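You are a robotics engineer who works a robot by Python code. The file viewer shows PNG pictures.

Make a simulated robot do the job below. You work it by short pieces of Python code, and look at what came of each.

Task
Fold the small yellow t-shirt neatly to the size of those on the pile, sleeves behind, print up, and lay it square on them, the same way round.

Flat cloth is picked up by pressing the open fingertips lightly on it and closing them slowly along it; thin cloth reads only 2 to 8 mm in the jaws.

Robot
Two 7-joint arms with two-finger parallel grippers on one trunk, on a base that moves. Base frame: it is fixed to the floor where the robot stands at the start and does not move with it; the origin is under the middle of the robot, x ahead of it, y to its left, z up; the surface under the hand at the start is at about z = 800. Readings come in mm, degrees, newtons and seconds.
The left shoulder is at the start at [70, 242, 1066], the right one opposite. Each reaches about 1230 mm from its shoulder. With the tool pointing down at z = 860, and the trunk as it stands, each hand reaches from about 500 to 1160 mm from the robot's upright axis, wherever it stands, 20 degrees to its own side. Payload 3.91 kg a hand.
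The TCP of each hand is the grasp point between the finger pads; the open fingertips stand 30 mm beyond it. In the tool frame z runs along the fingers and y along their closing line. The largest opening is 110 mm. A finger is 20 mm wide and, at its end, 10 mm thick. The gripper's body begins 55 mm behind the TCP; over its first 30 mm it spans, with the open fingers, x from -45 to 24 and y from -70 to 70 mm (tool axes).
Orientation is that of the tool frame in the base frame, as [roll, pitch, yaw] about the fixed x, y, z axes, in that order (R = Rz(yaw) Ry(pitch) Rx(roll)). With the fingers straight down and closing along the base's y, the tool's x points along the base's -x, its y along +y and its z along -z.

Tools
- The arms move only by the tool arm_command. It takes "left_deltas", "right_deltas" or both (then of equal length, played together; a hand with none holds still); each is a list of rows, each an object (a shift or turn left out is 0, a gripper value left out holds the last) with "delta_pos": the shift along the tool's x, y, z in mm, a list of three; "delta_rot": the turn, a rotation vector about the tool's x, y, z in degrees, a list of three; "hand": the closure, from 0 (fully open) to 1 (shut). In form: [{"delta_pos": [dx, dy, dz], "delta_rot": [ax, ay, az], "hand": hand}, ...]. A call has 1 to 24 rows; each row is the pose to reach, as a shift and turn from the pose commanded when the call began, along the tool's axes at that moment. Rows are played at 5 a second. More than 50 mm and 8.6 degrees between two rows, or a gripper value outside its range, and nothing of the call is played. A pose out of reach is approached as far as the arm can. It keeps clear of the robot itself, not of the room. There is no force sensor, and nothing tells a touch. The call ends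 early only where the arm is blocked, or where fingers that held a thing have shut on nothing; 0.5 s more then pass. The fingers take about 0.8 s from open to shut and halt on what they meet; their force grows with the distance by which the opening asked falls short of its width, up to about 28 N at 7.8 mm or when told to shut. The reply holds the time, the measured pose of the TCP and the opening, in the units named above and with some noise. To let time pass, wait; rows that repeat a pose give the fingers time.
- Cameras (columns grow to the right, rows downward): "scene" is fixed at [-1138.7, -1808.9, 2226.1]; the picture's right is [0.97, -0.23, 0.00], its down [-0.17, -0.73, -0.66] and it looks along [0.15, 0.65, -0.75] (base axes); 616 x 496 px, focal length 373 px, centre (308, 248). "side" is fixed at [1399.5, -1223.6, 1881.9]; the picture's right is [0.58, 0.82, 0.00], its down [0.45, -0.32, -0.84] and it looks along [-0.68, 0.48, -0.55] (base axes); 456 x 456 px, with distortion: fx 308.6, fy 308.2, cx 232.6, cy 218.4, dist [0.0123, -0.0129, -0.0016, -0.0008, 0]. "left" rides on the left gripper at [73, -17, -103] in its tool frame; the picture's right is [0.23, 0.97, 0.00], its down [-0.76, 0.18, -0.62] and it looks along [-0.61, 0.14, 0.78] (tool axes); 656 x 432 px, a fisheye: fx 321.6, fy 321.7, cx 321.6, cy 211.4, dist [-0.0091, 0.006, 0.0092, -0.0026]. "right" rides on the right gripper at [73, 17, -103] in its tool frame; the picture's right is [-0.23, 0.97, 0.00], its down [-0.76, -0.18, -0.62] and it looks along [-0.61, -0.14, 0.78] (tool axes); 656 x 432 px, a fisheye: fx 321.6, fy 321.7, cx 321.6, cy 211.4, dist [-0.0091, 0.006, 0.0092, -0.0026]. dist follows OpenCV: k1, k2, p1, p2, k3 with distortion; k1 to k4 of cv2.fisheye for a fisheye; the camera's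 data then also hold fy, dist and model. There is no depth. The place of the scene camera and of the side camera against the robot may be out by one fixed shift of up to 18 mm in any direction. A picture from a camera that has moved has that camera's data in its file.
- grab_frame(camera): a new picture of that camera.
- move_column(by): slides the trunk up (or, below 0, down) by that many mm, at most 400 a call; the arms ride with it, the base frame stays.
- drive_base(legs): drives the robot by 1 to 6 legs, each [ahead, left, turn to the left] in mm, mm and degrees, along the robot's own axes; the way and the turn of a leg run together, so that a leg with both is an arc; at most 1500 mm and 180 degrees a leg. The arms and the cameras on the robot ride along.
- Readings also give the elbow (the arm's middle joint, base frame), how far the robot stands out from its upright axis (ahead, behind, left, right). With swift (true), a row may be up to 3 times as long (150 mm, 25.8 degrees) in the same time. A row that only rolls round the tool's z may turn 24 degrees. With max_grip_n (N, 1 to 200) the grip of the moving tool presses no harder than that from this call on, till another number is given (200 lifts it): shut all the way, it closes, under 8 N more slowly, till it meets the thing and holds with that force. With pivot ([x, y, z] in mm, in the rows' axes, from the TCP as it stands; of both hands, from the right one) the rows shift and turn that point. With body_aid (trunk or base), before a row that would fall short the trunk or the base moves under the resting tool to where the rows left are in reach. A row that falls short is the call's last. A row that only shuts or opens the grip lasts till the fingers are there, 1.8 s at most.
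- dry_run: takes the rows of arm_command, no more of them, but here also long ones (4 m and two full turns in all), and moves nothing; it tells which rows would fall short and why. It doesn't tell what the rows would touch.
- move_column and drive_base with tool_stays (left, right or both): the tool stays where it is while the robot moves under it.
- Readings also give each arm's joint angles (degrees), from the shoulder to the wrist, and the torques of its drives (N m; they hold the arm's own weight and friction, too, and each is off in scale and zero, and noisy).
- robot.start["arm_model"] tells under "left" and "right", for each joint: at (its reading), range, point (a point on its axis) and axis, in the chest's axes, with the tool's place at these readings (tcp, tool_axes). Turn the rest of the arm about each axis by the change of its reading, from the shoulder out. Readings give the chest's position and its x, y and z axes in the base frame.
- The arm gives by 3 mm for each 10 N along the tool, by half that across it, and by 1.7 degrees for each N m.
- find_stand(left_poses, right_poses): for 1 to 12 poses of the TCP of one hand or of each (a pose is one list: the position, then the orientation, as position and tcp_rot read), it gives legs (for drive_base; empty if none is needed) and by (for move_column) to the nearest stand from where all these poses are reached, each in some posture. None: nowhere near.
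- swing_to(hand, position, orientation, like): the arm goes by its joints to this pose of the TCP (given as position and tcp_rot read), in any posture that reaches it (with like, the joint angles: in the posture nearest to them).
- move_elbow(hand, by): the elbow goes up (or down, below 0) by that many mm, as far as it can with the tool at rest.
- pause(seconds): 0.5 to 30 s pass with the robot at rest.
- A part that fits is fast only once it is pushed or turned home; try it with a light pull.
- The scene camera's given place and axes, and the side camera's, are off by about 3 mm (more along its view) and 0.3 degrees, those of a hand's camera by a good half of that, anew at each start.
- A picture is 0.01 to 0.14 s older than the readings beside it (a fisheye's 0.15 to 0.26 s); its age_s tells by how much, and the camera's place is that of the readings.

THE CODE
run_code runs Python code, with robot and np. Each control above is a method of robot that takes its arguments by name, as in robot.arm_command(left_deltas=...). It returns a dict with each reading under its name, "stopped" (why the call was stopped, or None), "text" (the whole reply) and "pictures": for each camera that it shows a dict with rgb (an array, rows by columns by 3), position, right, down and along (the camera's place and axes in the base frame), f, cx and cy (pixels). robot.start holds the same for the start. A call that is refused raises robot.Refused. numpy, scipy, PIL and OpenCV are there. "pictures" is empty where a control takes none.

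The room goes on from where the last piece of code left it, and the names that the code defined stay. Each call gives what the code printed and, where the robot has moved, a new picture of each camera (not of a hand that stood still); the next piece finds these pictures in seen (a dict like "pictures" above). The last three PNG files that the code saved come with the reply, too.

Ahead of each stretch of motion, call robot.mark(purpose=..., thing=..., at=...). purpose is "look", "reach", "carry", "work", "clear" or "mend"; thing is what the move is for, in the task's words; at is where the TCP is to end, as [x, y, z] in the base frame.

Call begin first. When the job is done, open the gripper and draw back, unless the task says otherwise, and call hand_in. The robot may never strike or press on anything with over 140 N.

Request:
begin()

```text
The code runs in /workdir/runs/start0.
clock: 0.0
left_position: [727.5, 451.1, 1068.8]
left_tcp_rot: [179.9, -0.2, -180.0]
left_finger_gap: 110.0
left_joint angles: [118.5, 65.1, -104.4, 102.7, 103.7, -98.5, 37.1]
left_joint torques: [27.76, -11.63, 17.13, -4.67, 0.13, -0.08, 0.04]
left_elbow: [303.0, 718.0, 1182.0]
right_position: [713.1, -197.1, 1124.5]
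right_tcp_rot: [-179.9, -0.1, -180.0]
right_finger_gap: 110.0
right_joint angles: [117.4, 46.5, -97.0, 106.5, -68.7, 97.0, -119.9]
right_joint torques: [37.6, -7.77, 12.73, -3.39, -0.27, 0.06, -0.01]
right_elbow: [426.0, -610.0, 1245.0]
trunk travel left (down, up): [-511.0, 429.0]
robot x, y, heading: [0.4, 1.2, 0.1]
stands out: [790.0, 270.0, 810.0, 690.0]
chest position: [9.4, 1.5, 1065.0]
chest axes: [[1.0, -0.0001, -0.0088], [0.0001, 1.0, -0.0014], [0.0088, 0.0014, 1.0]]
at 0 s; pictures: scene, right, left, side
```

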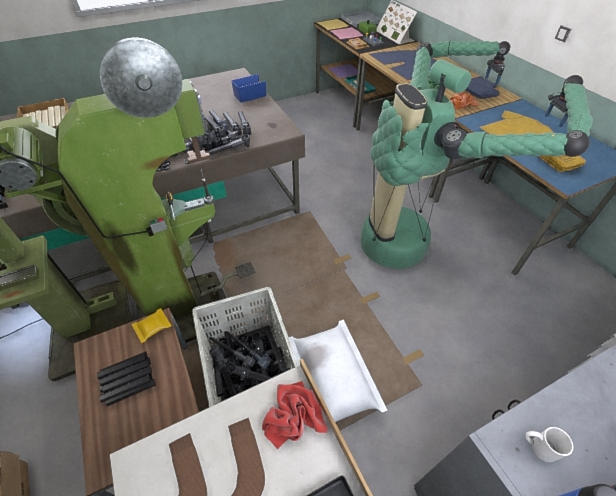

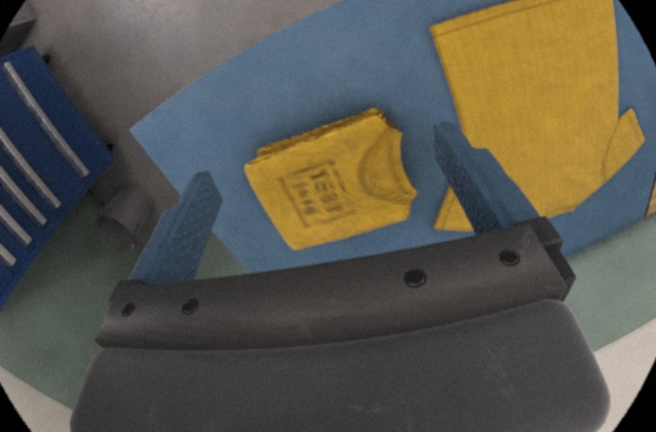

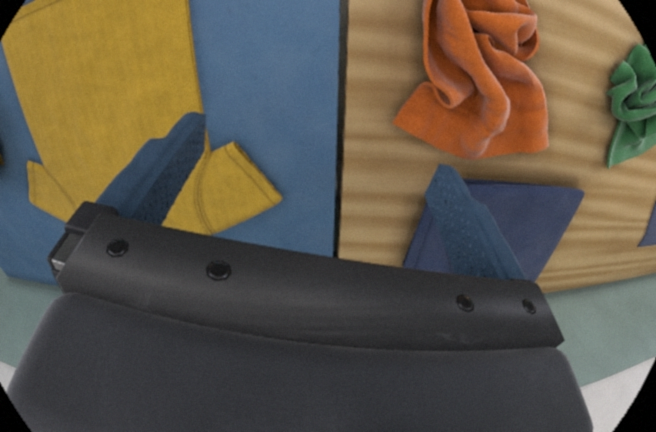

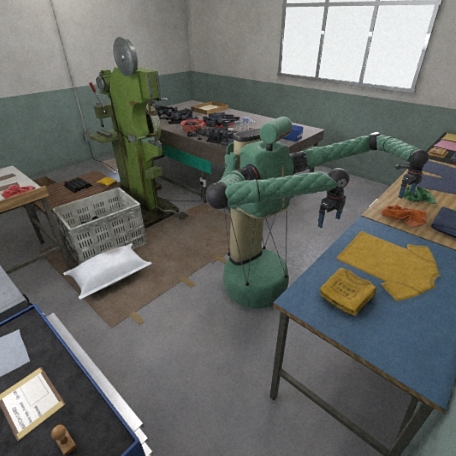

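```python
import cv2, json
from PIL import Image
from scipy.spatial.transform import Rotation as Rot
print(robot.start.keys())
for k,v in robot.start['pictures'].items():
    print(k,{a:(b if a!='rgb' else b.shape) for a,b in v.items()})
print(robot.start['arm_model'])
print(robot.start['text'])
```

```text
dict_keys(['stopped', 'text', 'clock', 'left_position', 'left_tcp_rot', 'left_finger_gap', 'left_joint angles', 'left_joint torques', 'left_elbow', 'right_position', 'right_tcp_rot', 'right_finger_gap', 'right_joint angles', 'right_joint torques', 'right_elbow', 'trunk travel left (down, up)', 'robot x, y, heading', 'stands out', 'chest position', 'chest axes', 'pictures', 'arm_model'])
scene {'position': array([-1138.7, -1808.9,  2226.1]), 'right': array([ 0.9731, -0.2306,  0.    ]), 'down': array([-0.1724, -0.7276, -0.664 ]), 'along': array([ 0.1531,  0.6461, -0.7477]), 'f': 373.1, 'cx': 308.0, 'cy': 248.0, 'age_s': 0.08, 'rgb': (496, 616, 3)}
right {'position': array([ 641.1, -180.2, 1228.1]), 'right': array([ 2.287e-01,  9.735e-01, -6.000e-04]), 'down': array([ 0.7619, -0.1786,  0.6226]), 'along': array([ 0.606 , -0.1428, -0.7826]), 'f': 321.6, 'cx': 321.6, 'cy': 211.4, 'fy': 321.7, 'dist': array([-0.0091,  0.006 ,  0.0092, -0.0026]), 'model': 'fisheye', 'age_s': 0.229, 'rgb': (432, 656, 3)}
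left {'position': array([ 655.1,  433.4, 1173.9]), 'right': array([-0.226 ,  0.9741,  0.0028]), 'down': array([0.7634, 0.1754, 0.6216]), 'along': array([ 0.605 ,  0.1427, -0.7833]), 'f': 321.6, 'cx': 321.6, 'cy': 211.4, 'fy': 321.7, 'dist': array([-0.0091,  0.006 ,  0.0092, -0.0026]), 'model': 'fisheye', 'age_s': 0.215, 'rgb': (432, 656, 3)}
side {'position': array([ 1399.5, -1223.6,  1881.9]), 'right': array([0.5784, 0.8158, 0.    ]), 'down': array([ 0.4458, -0.3161, -0.8375]), 'along': array([-0.6832,  0.4844, -0.5465]), 'f': 308.6, 'cx': 232.6, 'cy': 218.4, 'fy': 308.2, 'dist': array([ 0.0123, -0.0129, -0.0016, -0.0008,  0.    ]), 'model': 'radial', 'age_s': 0.076, 'rgb': (456, 456, 3)}
{'left': {'at': [118.53, 65.11, -104.42, 102.72, 103.75, -98.52, 37.13], 'range': [[-66.0, 170.0], [-23.0, 147.0], [-147.0, 147.0], [2.0, 144.0], [-164.0, 164.0], [-115.0, 115.0], [-172.0, 172.0]], 'point': [[60.6, 154.4, 1.5], [60.6, 241.0, 1.6], [120.3, 388.1, 35.0], [292.6, 716.3, 120.5], [438.8, 650.3, 154.8], [705.7, 447.5, 208.3], [706.5, 447.7, 153.3]], 'axis': [[0.0, -1.0, -0.0014], [-0.4853, -0.0012, 0.8743], [-0.368, -0.9068, -0.2055], [0.2725, 0.1062, -0.9563], [-0.7862, 0.5975, -0.1577], [-0.6035, -0.7973, -0.012], [-0.0149, -0.0037, 0.9999]], 'slides': [False, False, False, False, False, False, False], 'tcp': [708.5, 448.2, 18.4], 'tool_axes': [[-0.9999, 0.0, -0.0149], [-0.0001, 1.0, 0.0037], [0.0149, 0.0037, -0.9999]]}, 'right': {'at': [117.4, 46.51, -96.96, 106.45, -68.68, 96.97, -119.85], 'range': [[-66.0, 170.0], [-23.0, 147.0], [-147.0, 147.0], [2.0, 144.0], [-164.0, 164.0], [-115.0, 115.0], [-172.0, 172.0]], 'point': [[60.6, -157.4, 1.1], [60.6, -244.0, 0.9], [159.3, -361.8, 53.0], [415.3, -611.2, 183.1], [522.9, -492.5, 217.8], [690.0, -200.4, 262.1], [690.9, -200.3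, 207.2]], 'axis': [[0.0, -1.0, -0.0014], [0.4679, 0.0012, -0.8838], [0.6082, -0.726, 0.321], [-0.3868, 0.0821, 0.9185], [0.4925, 0.8605, 0.1306], [-0.8669, 0.4983, -0.0138], [0.0166, 0.0012, -0.9999]], 'slides': [False, False, False, False, False, False, False], 'tcp': [693.2, -200.1, 72.2], 'tool_axes': [[-0.9999, 0.0006, -0.0166], [0.0005, 1.0, 0.0012], [0.0166, 0.0012, -0.9999]]}}
clock: 0.0
left_position: [727.5, 451.1, 1068.8]
left_tcp_rot: [179.9, -0.2, -180.0]
left_finger_gap: 110.0
left_joint angles: [118.5, 65.1, -104.4, 102.7, 103.7, -98.5, 37.1]
left_joint torques: [27.76, -11.63, 17.13, -4.67, 0.13, -0.08, 0.04]
left_elbow: [303.0, 718.0, 1182.0]
right_position: [713.1, -197.1, 1124.5]
right_tcp_rot: [-179.9, -0.1, -180.0]
right_finger_gap: 110.0
right_joint angles: [117.4, 46.5, -97.0, 106.5, -68.7, 97.0, -119.9]
right_joint torques: [37.6, -7.77, 12.73, -3.39, -0.27, 0.06, -0.01]
right_elbow: [426.0, -610.0, 1245.0]
trunk travel left (down, up): [-511.0, 429.0]
robot x, y, heading: [0.4, 1.2, 0.1]
stands out: [790.0, 270.0, 810.0, 690.0]
chest position: [9.4, 1.5, 1065.0]
chest axes: [[1.0, -0.0001, -0.0088], [0.0001, 1.0, -0.0014], [0.0088, 0.0014, 1.0]]
at 0 s; pictures: none, as the robot has not moved
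```

```python
from PIL import ImageDraw
def proj(c,P):
    P=np.asarray(P,float); d=P-c['position']
    x=d@c['right']; y=d@c['down']; z=d@c['along']
    m=c.get('model'); fy=c.get('fy',c['f'])
    if m=='fisheye':
        r=np.hypot(x,y); th=np.arctan2(r,z); k=c['dist']
        td=th*(1+k[0]*th**2+k[1]*th**4+k[2]*th**6+k[3]*th**8)
        s=td/np.maximum(r,1e-9); u=x*s; v=y*s
    else:
        u=x/z; v=y/z
        if m=='radial':
            k1,k2,p1,p2,k3=c['dist']; r2=u*u+v*v; q=1+k1*r2+k2*r2**2+k3*r2**3
            u,v=u*q+2*p1*u*v+p2*(r2+2*u*u), v*q+p1*(r2+2*v*v)+2*p2*u*v
    return np.stack([c['f']*u+c['cx'],fy*v+c['cy']],-1)
def ray(c,uv):
    uv=np.array(uv,float); m=c.get('model'); fy=c.get('fy',c['f'])
    K=np.array([[c['f'],0,c['cx']],[0,fy,c['cy']],[0,0,1.]])
    if m=='fisheye':
        a=(uv[0]-c['cx'])/c['f']; b=(uv[1]-c['cy'])/fy; td=np.hypot(a,b); th=td;k=c['dist']
        for i in range(30): th=td/(1+k[0]*th**2+k[1]*th**4+k[2]*th**6+k[3]*th**8)
        v=np.array([a/td*np.sin(th),b/td*np.sin(th),np.cos(th)])
    elif m=='radial':
        p=cv2.undistortPoints(uv.reshape(1,1,2),K,np.array(c['dist'])).ravel(); v=np.array([p[0],p[1],1])
    else: v=np.array([(uv[0]-c['cx'])/c['f'],(uv[1]-c['cy'])/fy,1])
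    d=v[0]*c['right']+v[1]*c['down']+v[2]*c['along']
    return d/np.linalg.norm(d)
def bp(c,uv,z=800):
    d=ray(c,uv); return c['position']+d*(z-c['position'][2])/d[2]
def tri(obs):
    A=np.zeros((3,3));b=np.zeros(3)
    for c,uv in obs:
        d=ray(c,uv);M=np.eye(3)-np.outer(d,d);A+=M;b+=M@c['position']
    P=np.linalg.solve(A,b)
    return P,[np.round(proj(c,P)-uv,1) for c,uv in obs]
def ortho(c,xr=(450,1150),yr=(-550,550),z=800,s=1.0,grid=50,name=None,pts=()):
    # up = +x, left = +y
    xs=np.arange(xr[1],xr[0],-1/s); ys=np.arange(yr[1],yr[0],-1/s)
    X,Y=np.meshgrid(xs,ys,indexing='ij'); P=np.stack([X,Y,np.full_like(X,z)],-1)
    uv=proj(c,P).astype(np.float32)
    im=cv2.remap(np.ascontiguousarray(c['rgb']),uv[...,0],uv[...,1],cv2.INTER_CUBIC)
    I=Image.fromarray(im)
    if grid:
        D=ImageDraw.Draw(I,'RGBA')
        for x in range(int(np.ceil(xr[0]/grid))*grid,int(xr[1])+1,grid):
            r=(xr[1]-x)*s; D.line([(0,r),(I.width,r)],fill=(255,255,255,55)); D.text((2,r-11),str(x),fill=(255,255,255,255))
        for y in range(int(np.ceil(yr[0]/grid))*grid,int(yr[1])+1,grid):
            q=(yr[1]-y)*s; D.line([(q,0),(q,I.height)],fill=(255,255,255,55)); D.text((q+2,2),str(y),fill=(255,255,255,255))
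        for p in pts:
            q=(yr[1]-p[1])*s; r=(xr[1]-p[0])*s; D.ellipse([q-2,r-2,q+2,r+2],fill=(255,0,0,255))
    if name: I.save(name)
    return I
def zoom(c,box,k,name):
    I=Image.fromarray(c['rgb']).crop(box); I=I.resize((I.width*k,I.height*k),Image.BICUBIC); I.save(name); return I
S0=robot.start['pictures']
ortho(S0['right'],name='r.png');ortho(S0['left'],name='l.png');ortho(S0['side'],name='s.png')
```

```text
at 0 s; pictures: r.png, l.png, s.png
```

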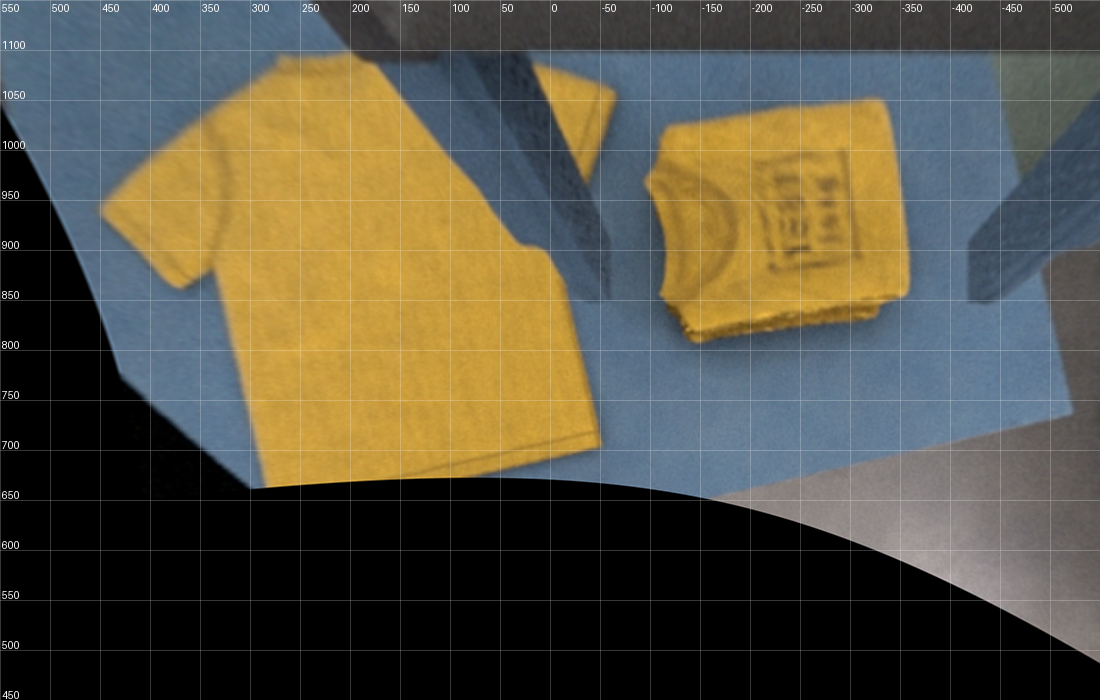

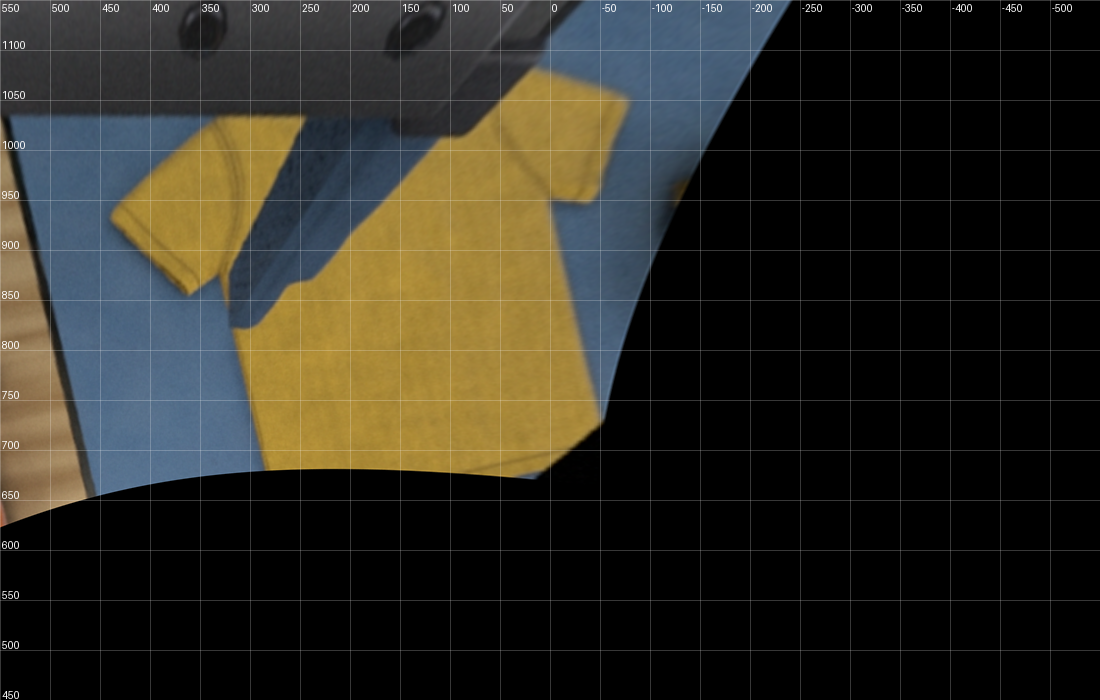

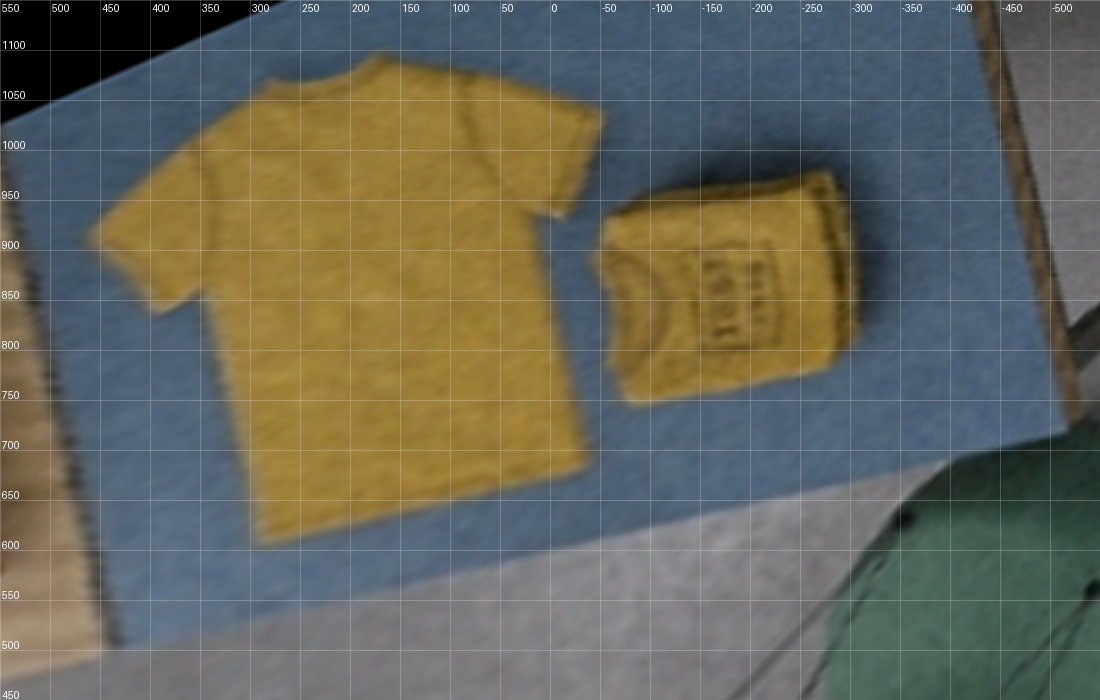

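```python
def avg(cam,n=8):
    fr=[]
    for i in range(n):
        r=robot.grab_frame(camera=cam)
        fr.append(r['pictures'][cam] if 'pictures' in r else r)
    c=dict(fr[-1]); c['rgb']=np.clip(np.mean([f['rgb'].astype(float) for f in fr],0)+.5,0,255).astype(np.uint8)
    for k in ('position','right','down','along'): c[k]=np.mean([f[k] for f in fr],0)
    return c
A0={k:avg(k) for k in ('right','left','side','scene')}
for k in A0: print(k,A0[k]['position'],A0[k]['along'])
zoom(A0['right'],(220,80,450,270),5,'a.png');zoom(A0['side'],(300,215,456,335),7,'b.png');zoom(A0['scene'],(450,80,616,200),7,'c.png')
```

```text
right [ 641.1 -180.2 1228.1] [ 0.606  -0.1428 -0.7826]
left [ 655.1  433.4 1173.9] [ 0.605   0.1427 -0.7833]
side [ 1399.5 -1223.6  1881.9] [-0.6832  0.4844 -0.5465]
scene [-1138.7 -1808.9  2226.1] [ 0.1531  0.6461 -0.7477]
at 0 s; pictures: a.png, b.png, c.png
```

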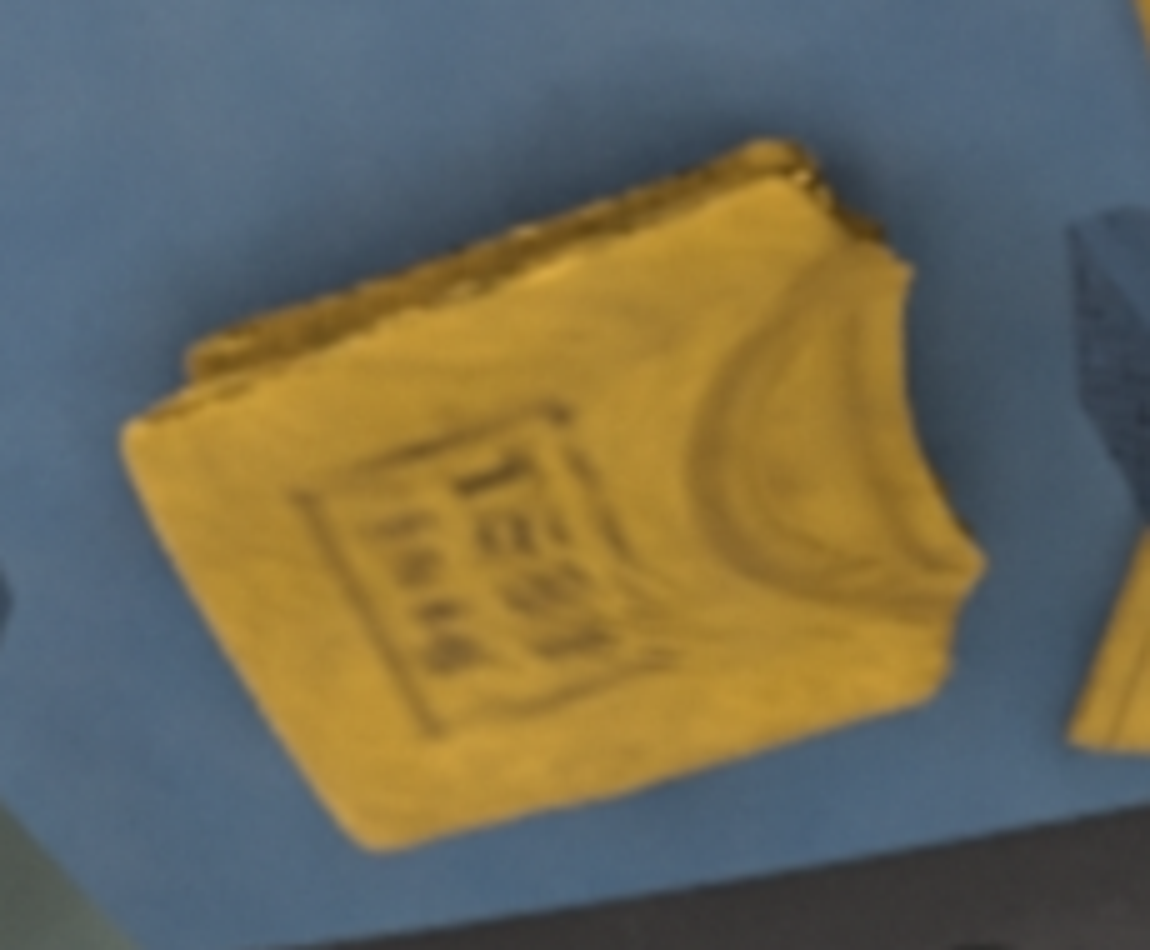

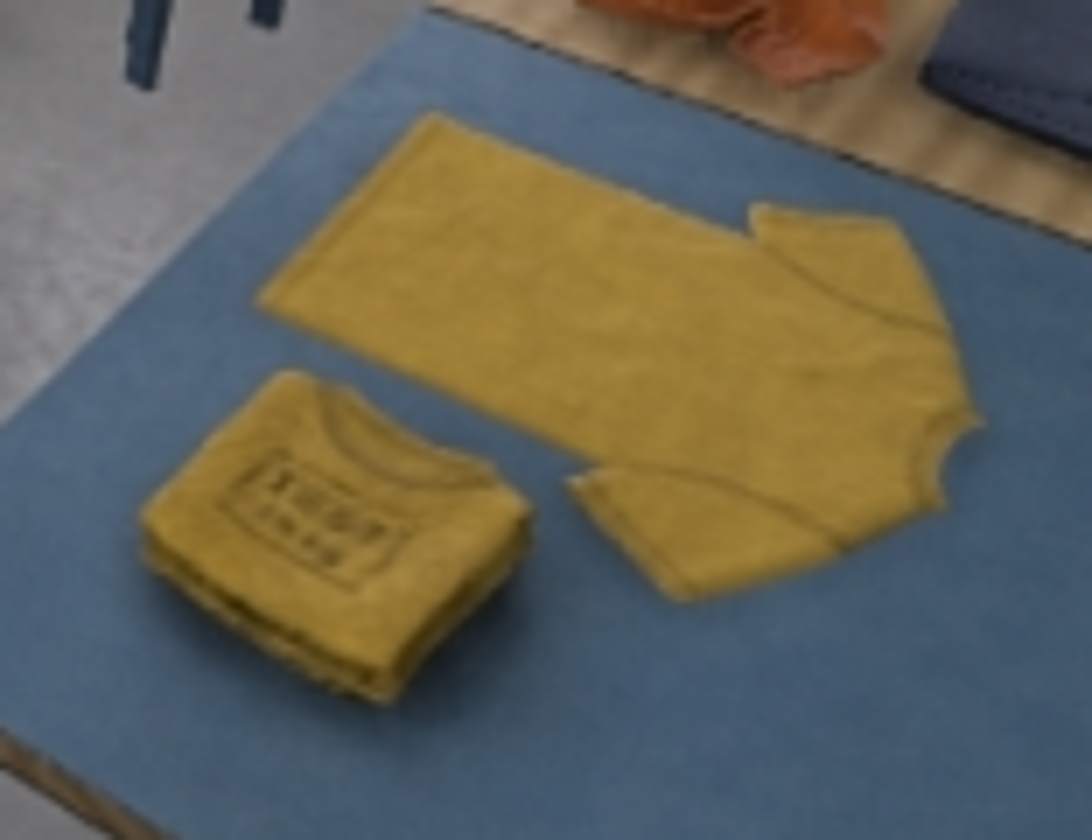

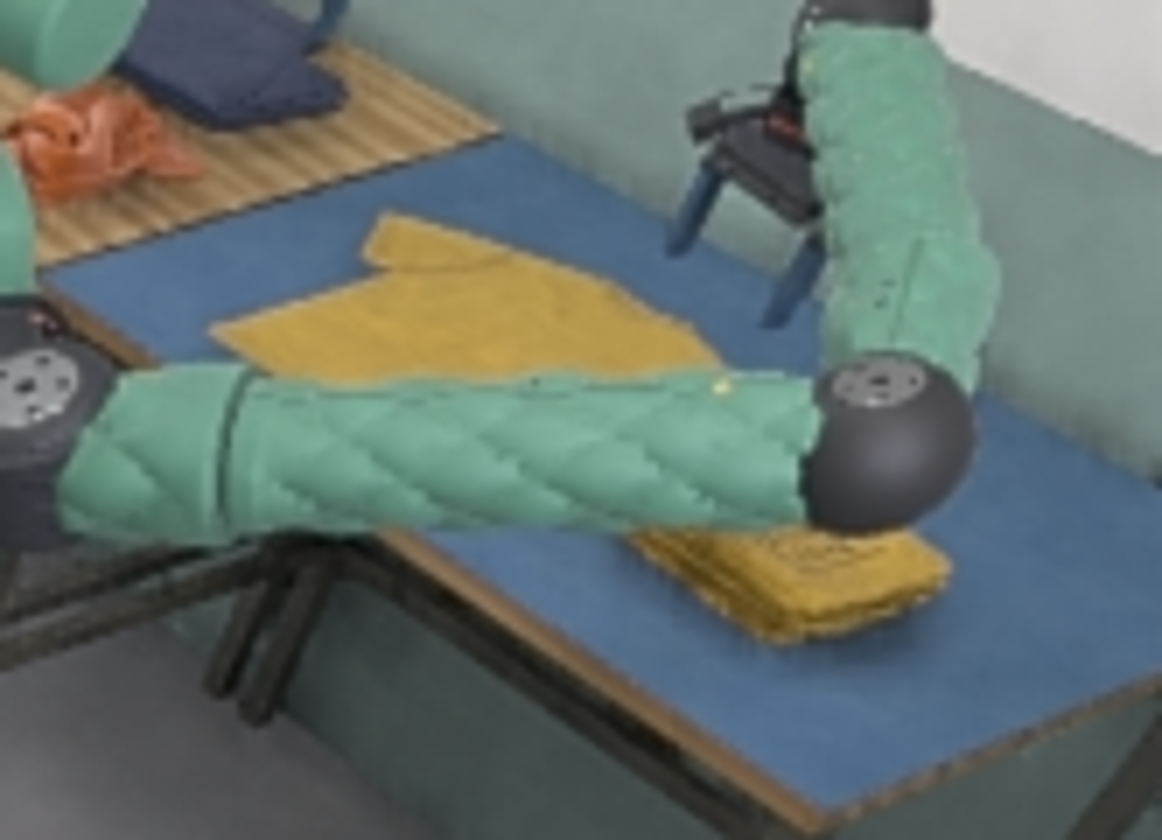

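```python
ortho(A0['right'],xr=(600,1130),yr=(-100,480),z=806,s=2,name='r.png');ortho(A0['left'],xr=(600,1130),yr=(-100,480),z=806,s=2,name='l.png');ortho(A0['side'],xr=(580,1130),yr=(-100,480),z=806,s=2,name='s.png')
```

```text
at 0 s; pictures: r.png, l.png, s.png
```

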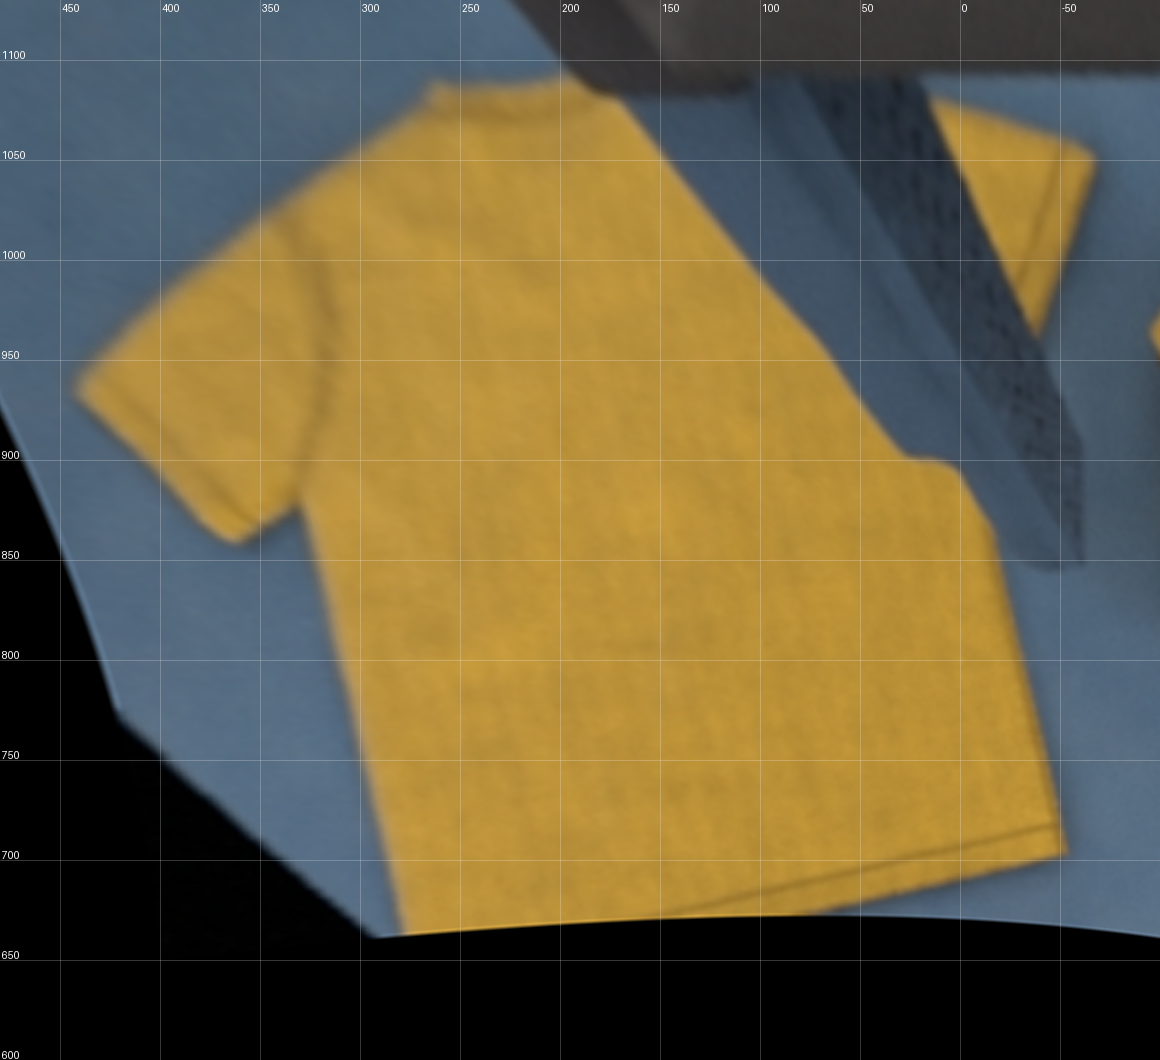

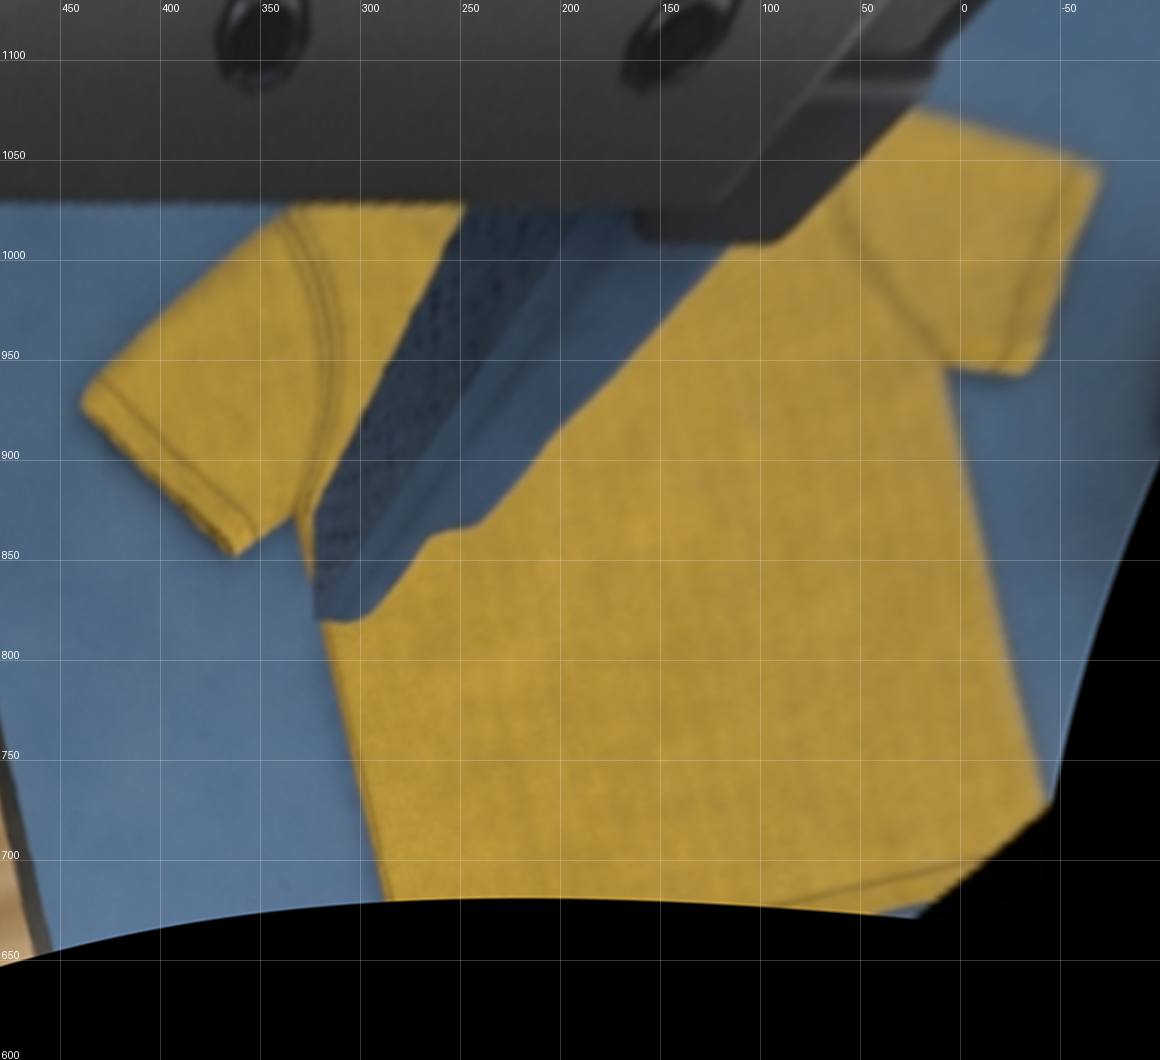

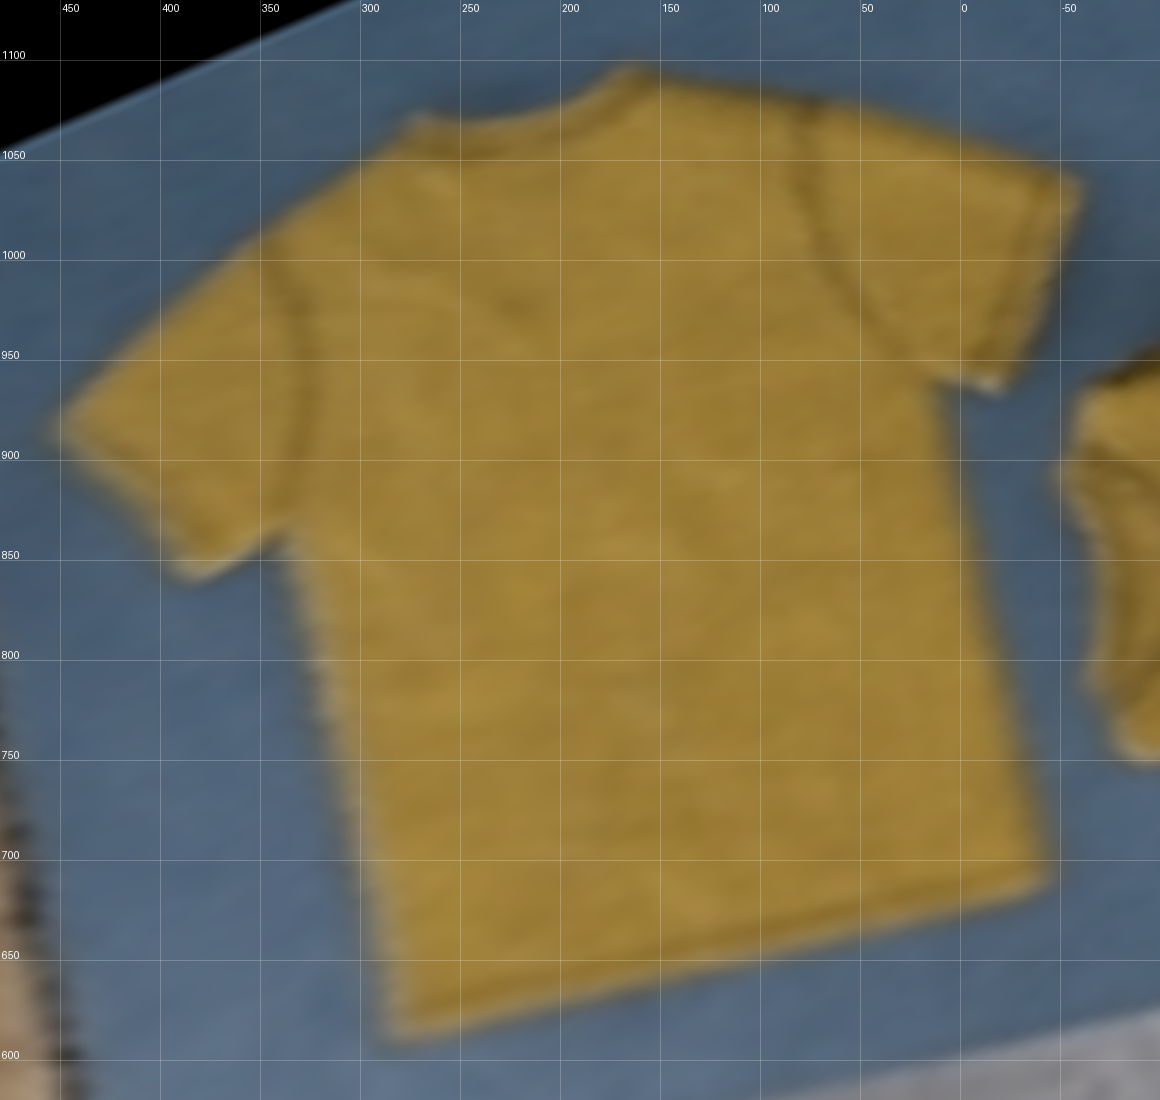

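```python
from scipy.optimize import least_squares
TH=np.radians(12.7); U=np.array([np.cos(TH),np.sin(TH),0]); V=np.array([-np.sin(TH),np.cos(TH),0]); Z=np.array([0,0,1.])
O=674*U-35.8*V
def W(u,v,z): return O+u*U+v*V+z*Z
def UV(p): d=np.array(p,float)-O; return np.array([d@U,d@V,d[2]])
def zp(p,box,k): return np.array([box[0]+(p[0]+.5)/k-.5, box[1]+(p[1]+.5)/k-.5])
sb=(300,215); rb=(220,80)
# side-camera picks of shirt points + fingertips
P3=[W(0,171.4,804),W(0,-171.4,804),W(332,261.6,804),W(332,-261.6,804),W(239,204.5,805),W(239,-204.5,805),W(447,56,805),W(447,-56,805),np.array([713.1,-197.1-60,1094.5]),np.array([713.1,-197.1+60,1094.5])]
px=[(432,112),(253,302),(897,217),(680,603),(752,204),(565,481),(986,424),(946,508),(143,86),(264,24)]
px=[zp(p,sb,7) for p in px]
def sh(c,d,r=(0,0,0)):
    c=dict(c); c['position']=c['position']+d; R=Rot.from_rotvec(np.radians(r)).as_matrix()
    for k in('right','down','along'): c[k]=R@c[k]
    return c
f=lambda x: np.r_[(proj(sh(A0['side'],x[:3],x[3:]),np.array(P3))-np.array(px)).ravel()/0.4,x[:3]/12,x[3:]/0.3]
r=least_squares(f,np.zeros(6)); SD=r.x; print(SD.round(2), (r.fun[:20]*.4).round(1))
def fixside(c): return sh(c,SD[:3],SD[3:])
cs=fixside(A0['side']); cr=A0['right']
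pairs={'fold near':((120,432),(140,520)),'fold far':((372,853),(385,665)),'sh far':((940,692),(532,510)),'neck far':((988,565),(492,463)),'sh near':((785,180),(290,370)),'neck near':((912,268),(345,386)),
'print bl':((298,492),(222,503)),'print br':((432,735),(352,590)),'print tl':((562,408),(265,452))}
for k,(a,b) in pairs.items():
    P,e=tri([(cr,zp(a,rb,5)),(cs,zp(b,sb,7))]); print(k,P.round(1),UV(P).round(1),e)
```

```text
[-1.58 -2.26 -6.98 -0.06 -0.11 -0.37] [ 0.7 -0.4  0.2  0.6 -0.6  0.4 -1.1 -0.6 -0.7  0.1 -0.8 -0.1  1.  -0.3
  1.   0.2  0.   0.   0.3  0.2]
fold near [ 828.6 -335.4  853.1] [  60.6 -473.5  853.1] [array([-0.7, -0.5]), array([0.3, 0. ])]
fold far [ 994.4 -311.3  858.3] [ 227.6 -486.5  858.3] [array([-0.9, -0.7]), array([ 0.5, -0.1])]
sh far [ 970.4 -123.9  855.1] [ 245.4 -298.4  855.1] [array([-1.4, -1. ]), array([ 0.6, -0.2])]
neck far [ 928.6 -105.1  851.8] [ 208.8 -270.8  851.8] [array([-0.9, -0.7]), array([ 0.4, -0.1])]
sh near [ 796.5 -147.7  858.1] [  70.5 -283.4  858.1] [array([-0.1, -0.1]), array([ 0., -0.])]
neck near [ 826.8 -120.4  852.5] [ 106.1 -263.5  852.5] [array([-2.3, -1.6]), array([ 0.8, -0.2])]
print bl [ 854.2 -290.   862.6] [  95.5 -434.9  862.6] [array([-0.4, -0.3]), array([ 0.2, -0. ])]
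print br [ 947.6 -278.9  859.5] [ 189.1 -444.6  859.5] [array([-1.3, -1. ]), array([ 0.6, -0.1])]
print tl [ 841.8 -219.9  858.8] [  98.9 -363.8  858.8] [array([-4.7, -3.3]), array([ 1.7, -0.2])]
at 0 s; pictures: none, as the robot has not moved
```

```python
ortho(cr,xr=(750,1050),yr=(-380,-60),z=856,s=3,name='r.png');ortho(cs,xr=(750,1050),yr=(-380,-60),z=856,s=3,name='s.png')
zoom(A0['left'],(140,90,320,260),6,'a.png')
```

```text
at 0 s; pictures: r.png, s.png, a.png
```

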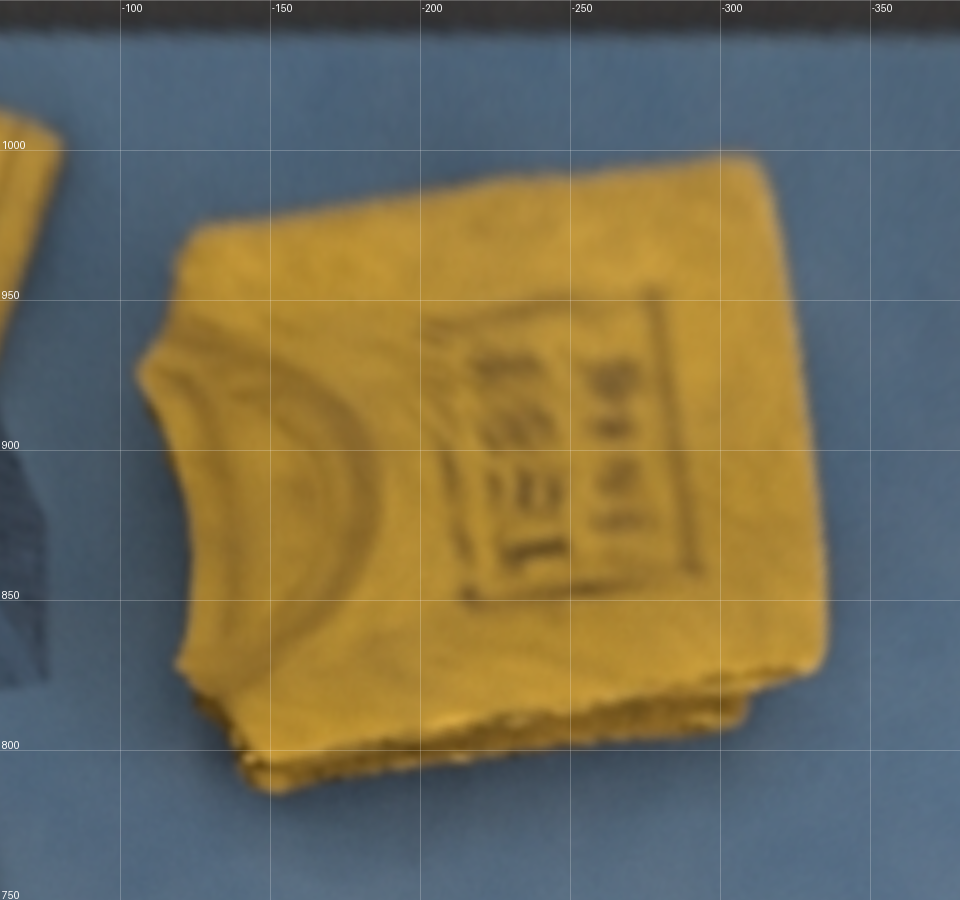

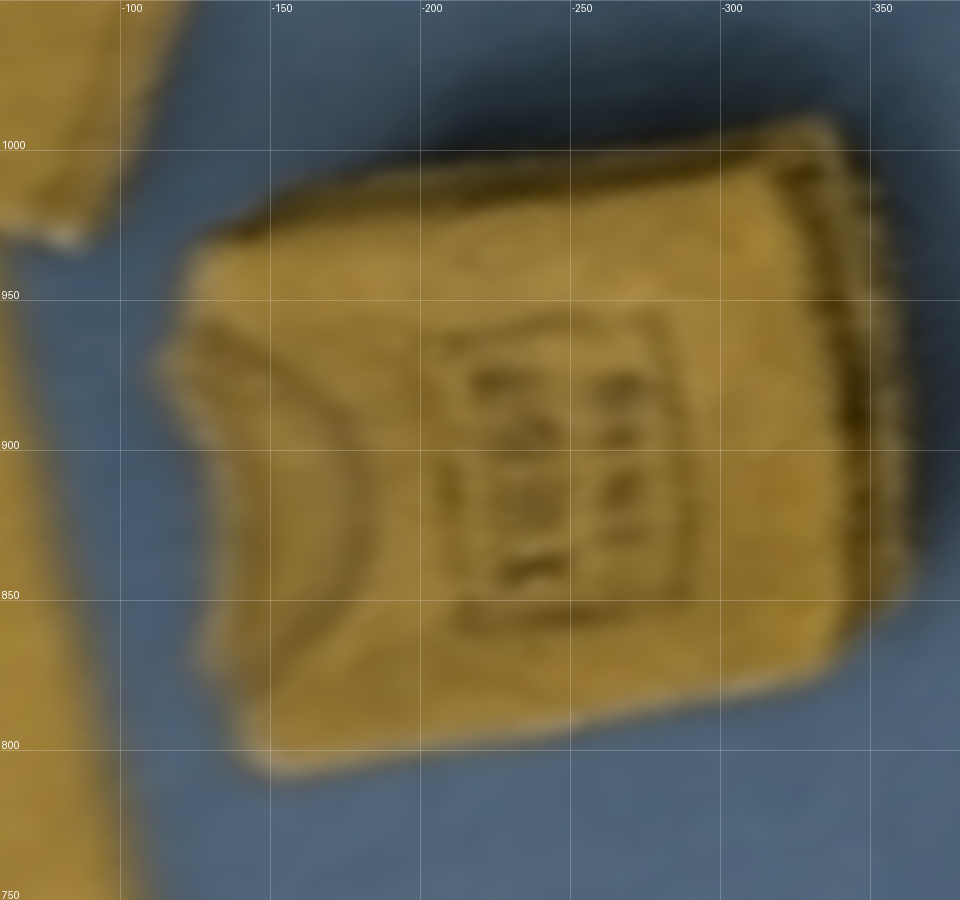

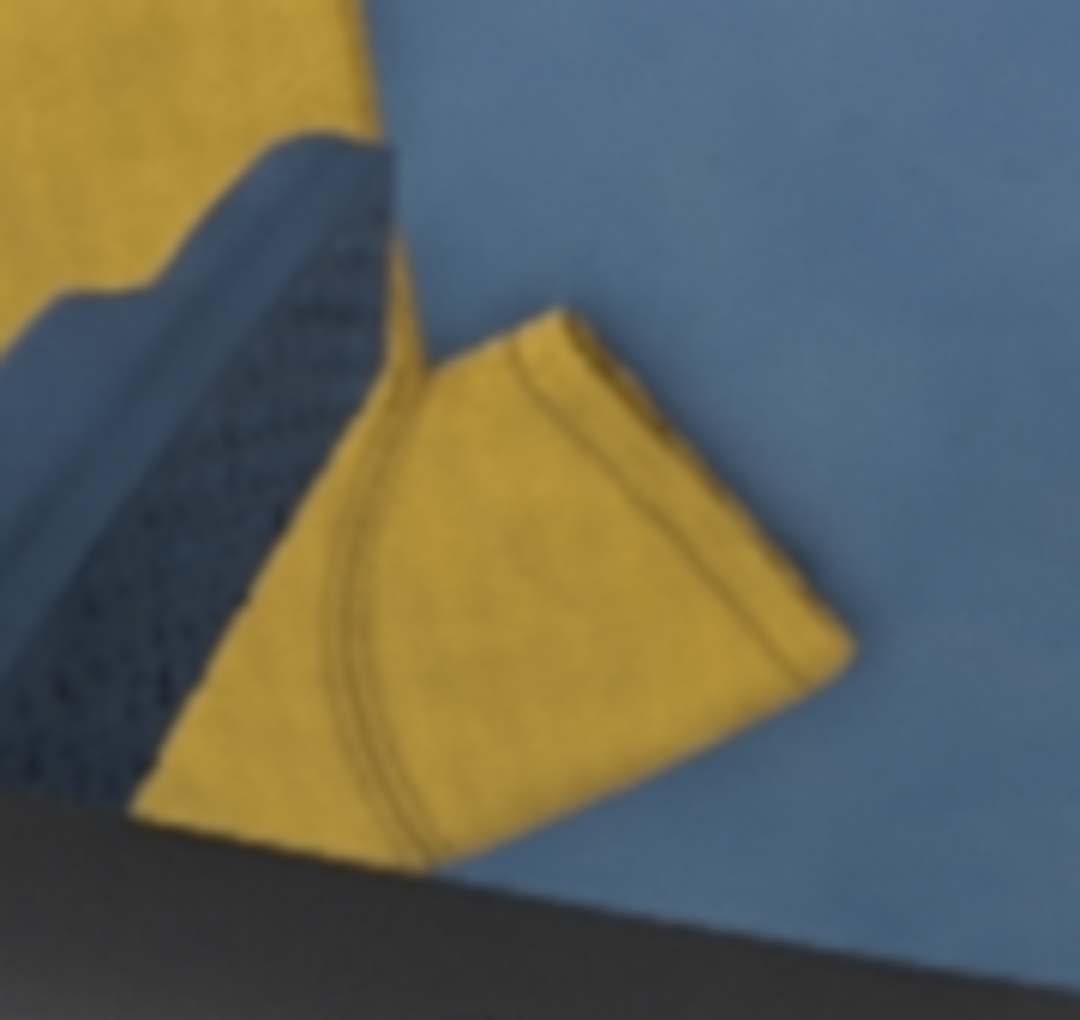

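```python
from scipy.spatial.transform import Slerp
from scipy.interpolate import CubicSpline, PchipInterpolator
R0=Rot.from_matrix(np.diag([-1.,1,-1]))
def ORI(yaw=12.7,lean_v=0,lean_u=0):
    # lean_v>0: body leans to hand's left (+v); lean_u>0: body leans ahead (+u)
    return Rot.from_euler('z',yaw,degrees=True)*Rot.from_euler('y',lean_u,degrees=True)*Rot.from_euler('x',-lean_v,degrees=True)*R0
def meas(r,h): return np.array(r[h+'_position'],float),Rot.from_euler('xyz',r[h+'_tcp_rot'],degrees=True)
CMD={h:[meas(robot.start,h)[0],meas(robot.start,h)[1],110.] for h in('left','right')}
def tcp(tip,R): return np.array(tip,float)-30*R.as_matrix()[:,2]
def tipof(p,R): return p+30*R.as_matrix()[:,2]
def rows(h,poses):
    p0,Rc,g0=CMD[h]; out=[]
    for p,R,g in poses:
        out.append({'delta_pos':[float(x) for x in Rc.inv().apply(p-p0)],'delta_rot':[float(x) for x in (Rc.inv()*R).as_rotvec(degrees=True)],'hand':float(np.clip(1-g/110,0,1))})
    return out
def steps(h,poses):
    ps=[CMD[h]]+list(poses)
    return round(max(np.linalg.norm(a[0]-b[0]) for a,b in zip(ps,ps[1:])),1),round(max(np.degrees((a[1].inv()*b[1]).magnitude()) for a,b in zip(ps,ps[1:])),1)
LAST=robot.start
def report(r):
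    for h in('left','right'):
        p,R=meas(r,h)
        print(h,'tipUV',UV(tipof(p,R)).round(1),'err',(p-CMD[h][0]).round(1),'rot err',(R*CMD[h][1].inv()).as_rotvec(degrees=True).round(2),'gap',r[h+'_finger_gap'],'\n   q',r[h+'_joint angles'],'tau',r[h+'_joint torques'])
    print('stopped',r['stopped'],'clock',r['clock'],'chest',r['chest position'])
def play(left=None,right=None,**kw):
    global LAST
    a={}
    if left is not None: a['left_deltas']=rows('left',left)
    if right is not None: a['right_deltas']=rows('right',right)
    r=robot.arm_command(**a,**kw); LAST=r
    if left is not None: CMD['left']=list(left[-1])
    if right is not None: CMD['right']=list(right[-1])
    report(r)
    if r['stopped'] or 'short' in r['text']: print(r['text'])
    return r
def dry(left=None,right=None):
    a={}
    if left is not None: a['left_deltas']=rows('left',left)
    if right is not None: a['right_deltas']=rows('right',right)
    r=robot.dry_run(**a); print(r['text']); return r
def ease(n,a=0.25):
    t=np.arange(1,n+1)/n; vm=1/(1-a)
    return np.where(t<a,vm*t*t/(2*a),np.where(t>1-a,1-vm*(1-t)**2/(2*a),vm*(t-a/2)))
def bez(P,s):
    P=[np.array(p,float) for p in P]
    while len(P)>1: P=[a*(1-s)+b*s for a,b in zip(P,P[1:])]
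    return P[0]
def glide(h,tip,R,g,n,via=(),start=None,a=0.25,gfrac=(0,0.6)):
    p0,Rc,g0=start or CMD[h]; P=[tipof(p0,Rc),*via,tip]
    ss=np.linspace(0,1,200); pts=np.array([bez(P,s) for s in ss]); L=np.r_[0,np.cumsum(np.linalg.norm(np.diff(pts,axis=0),axis=1)+1e-9)]; L/=L[-1]
    sl=Slerp([0,1],Rot.concatenate([Rc,R])); out=[]
    for i,e in enumerate(ease(n,a)):
        e=float(np.clip(e,0,1)); Ri=sl(e); k=np.clip(((i+1)/n-gfrac[0])/(gfrac[1]-gfrac[0]),0,1)
        out.append((tcp(bez(P,np.interp(e,L,ss)),Ri),Ri,g0+(g-g0)*k))
    return out
def PO(u,v,z,R,g=0): return (tcp(W(u,v,z),R),R,g)
Rv=ORI()
Lp=[PO(315,242,835,Rv),PO(315,242,800,Rv),PO(315,92,905,ORI(lean_v=-10)),PO(315,-41,812,ORI(lean_v=-40)),PO(315,-100,880,ORI(lean_v=-30)),PO(315,-242,800,Rv),PO(315,-92,905,ORI(lean_v=10)),PO(315,41,815,ORI(lean_v=40)),PO(315,100,880,ORI(lean_v=40))]
Rp=[PO(18,161,835,Rv),PO(18,161,800,Rv),PO(18,92,845,ORI(lean_v=-10)),PO(18,38,812,ORI(lean_v=-40)),PO(18,-20,880,ORI(lean_v=-30)),PO(18,-161,800,Rv),PO(18,-92,845,ORI(lean_v=10)),PO(18,-38,815,ORI(lean_v=40)),PO(18,20,880,ORI(lean_v=40))]
dry(Lp,Rp)
g=robot.grab_frame(camera='left'); print(g.keys())
```

```text
every row is in reach
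dict_keys(['stopped', 'text', 'taken', 'pictures'])
at 0 s; pictures: scene, side
```

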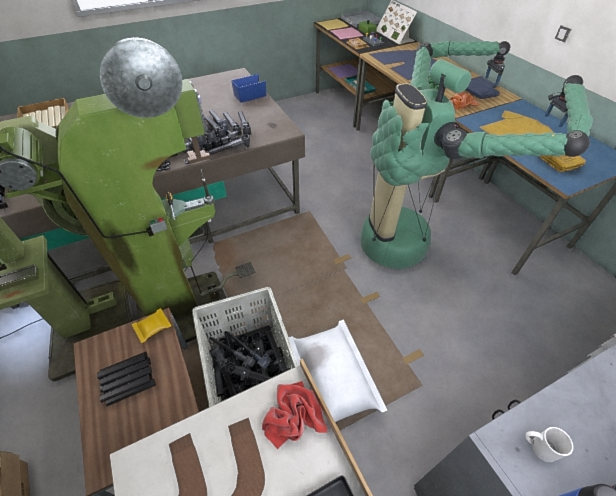

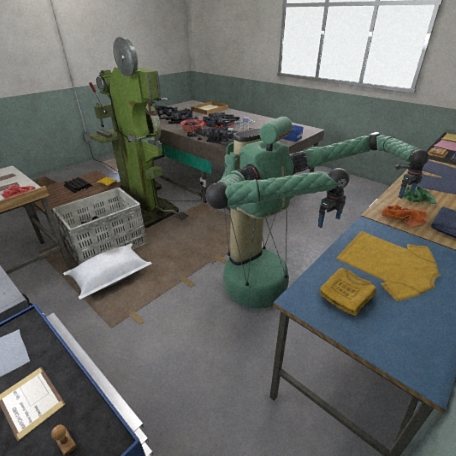

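```python
tl=W(315,241,832); tr=W(18,161,832)
robot.mark(purpose='reach',thing='left sleeve and left hem corner of the yellow t-shirt',at=[float(x) for x in tcp(tl,Rv)])
L=glide('left',tl,Rv,42,17,via=[tl+Z*120]); R_=glide('right',tr,Rv,42,17,via=[tr+Z*150])
print(steps('left',L),steps('right',R_))
r=play(L,R_)
```

```text
(np.float64(23.6), np.float64(1.0)) (np.float64(44.8), np.float64(1.0))
left tipUV [313.9 240.5 834.4] err [-1.  -0.8  2.4] rot err [ 0.22 -0.05  0.1 ] gap 43.7 
   q [101.3, 47.6, -108.2, 78.3, 98.8, -81.6, 41.7] tau [39.36, -3.91, 17.21, -4.93, 0.08, -0.13, -0.19]
right tipUV [ 17.6 159.9 833.6] err [-0.2 -1.2  1.6] rot err [-0.08 -0.12 -0.  ] gap 43.1 
   q [101.5, 1.4, -102.4, 94.3, -79.9, 77.2, -102.2] tau [44.44, 4.76, 13.42, -1.14, -0.28, 0.07, 0.08]
stopped None clock 4.6 chest [11.5, 4.5, 1064.2]
at 5 s; pictures: scene, right, left, side
```

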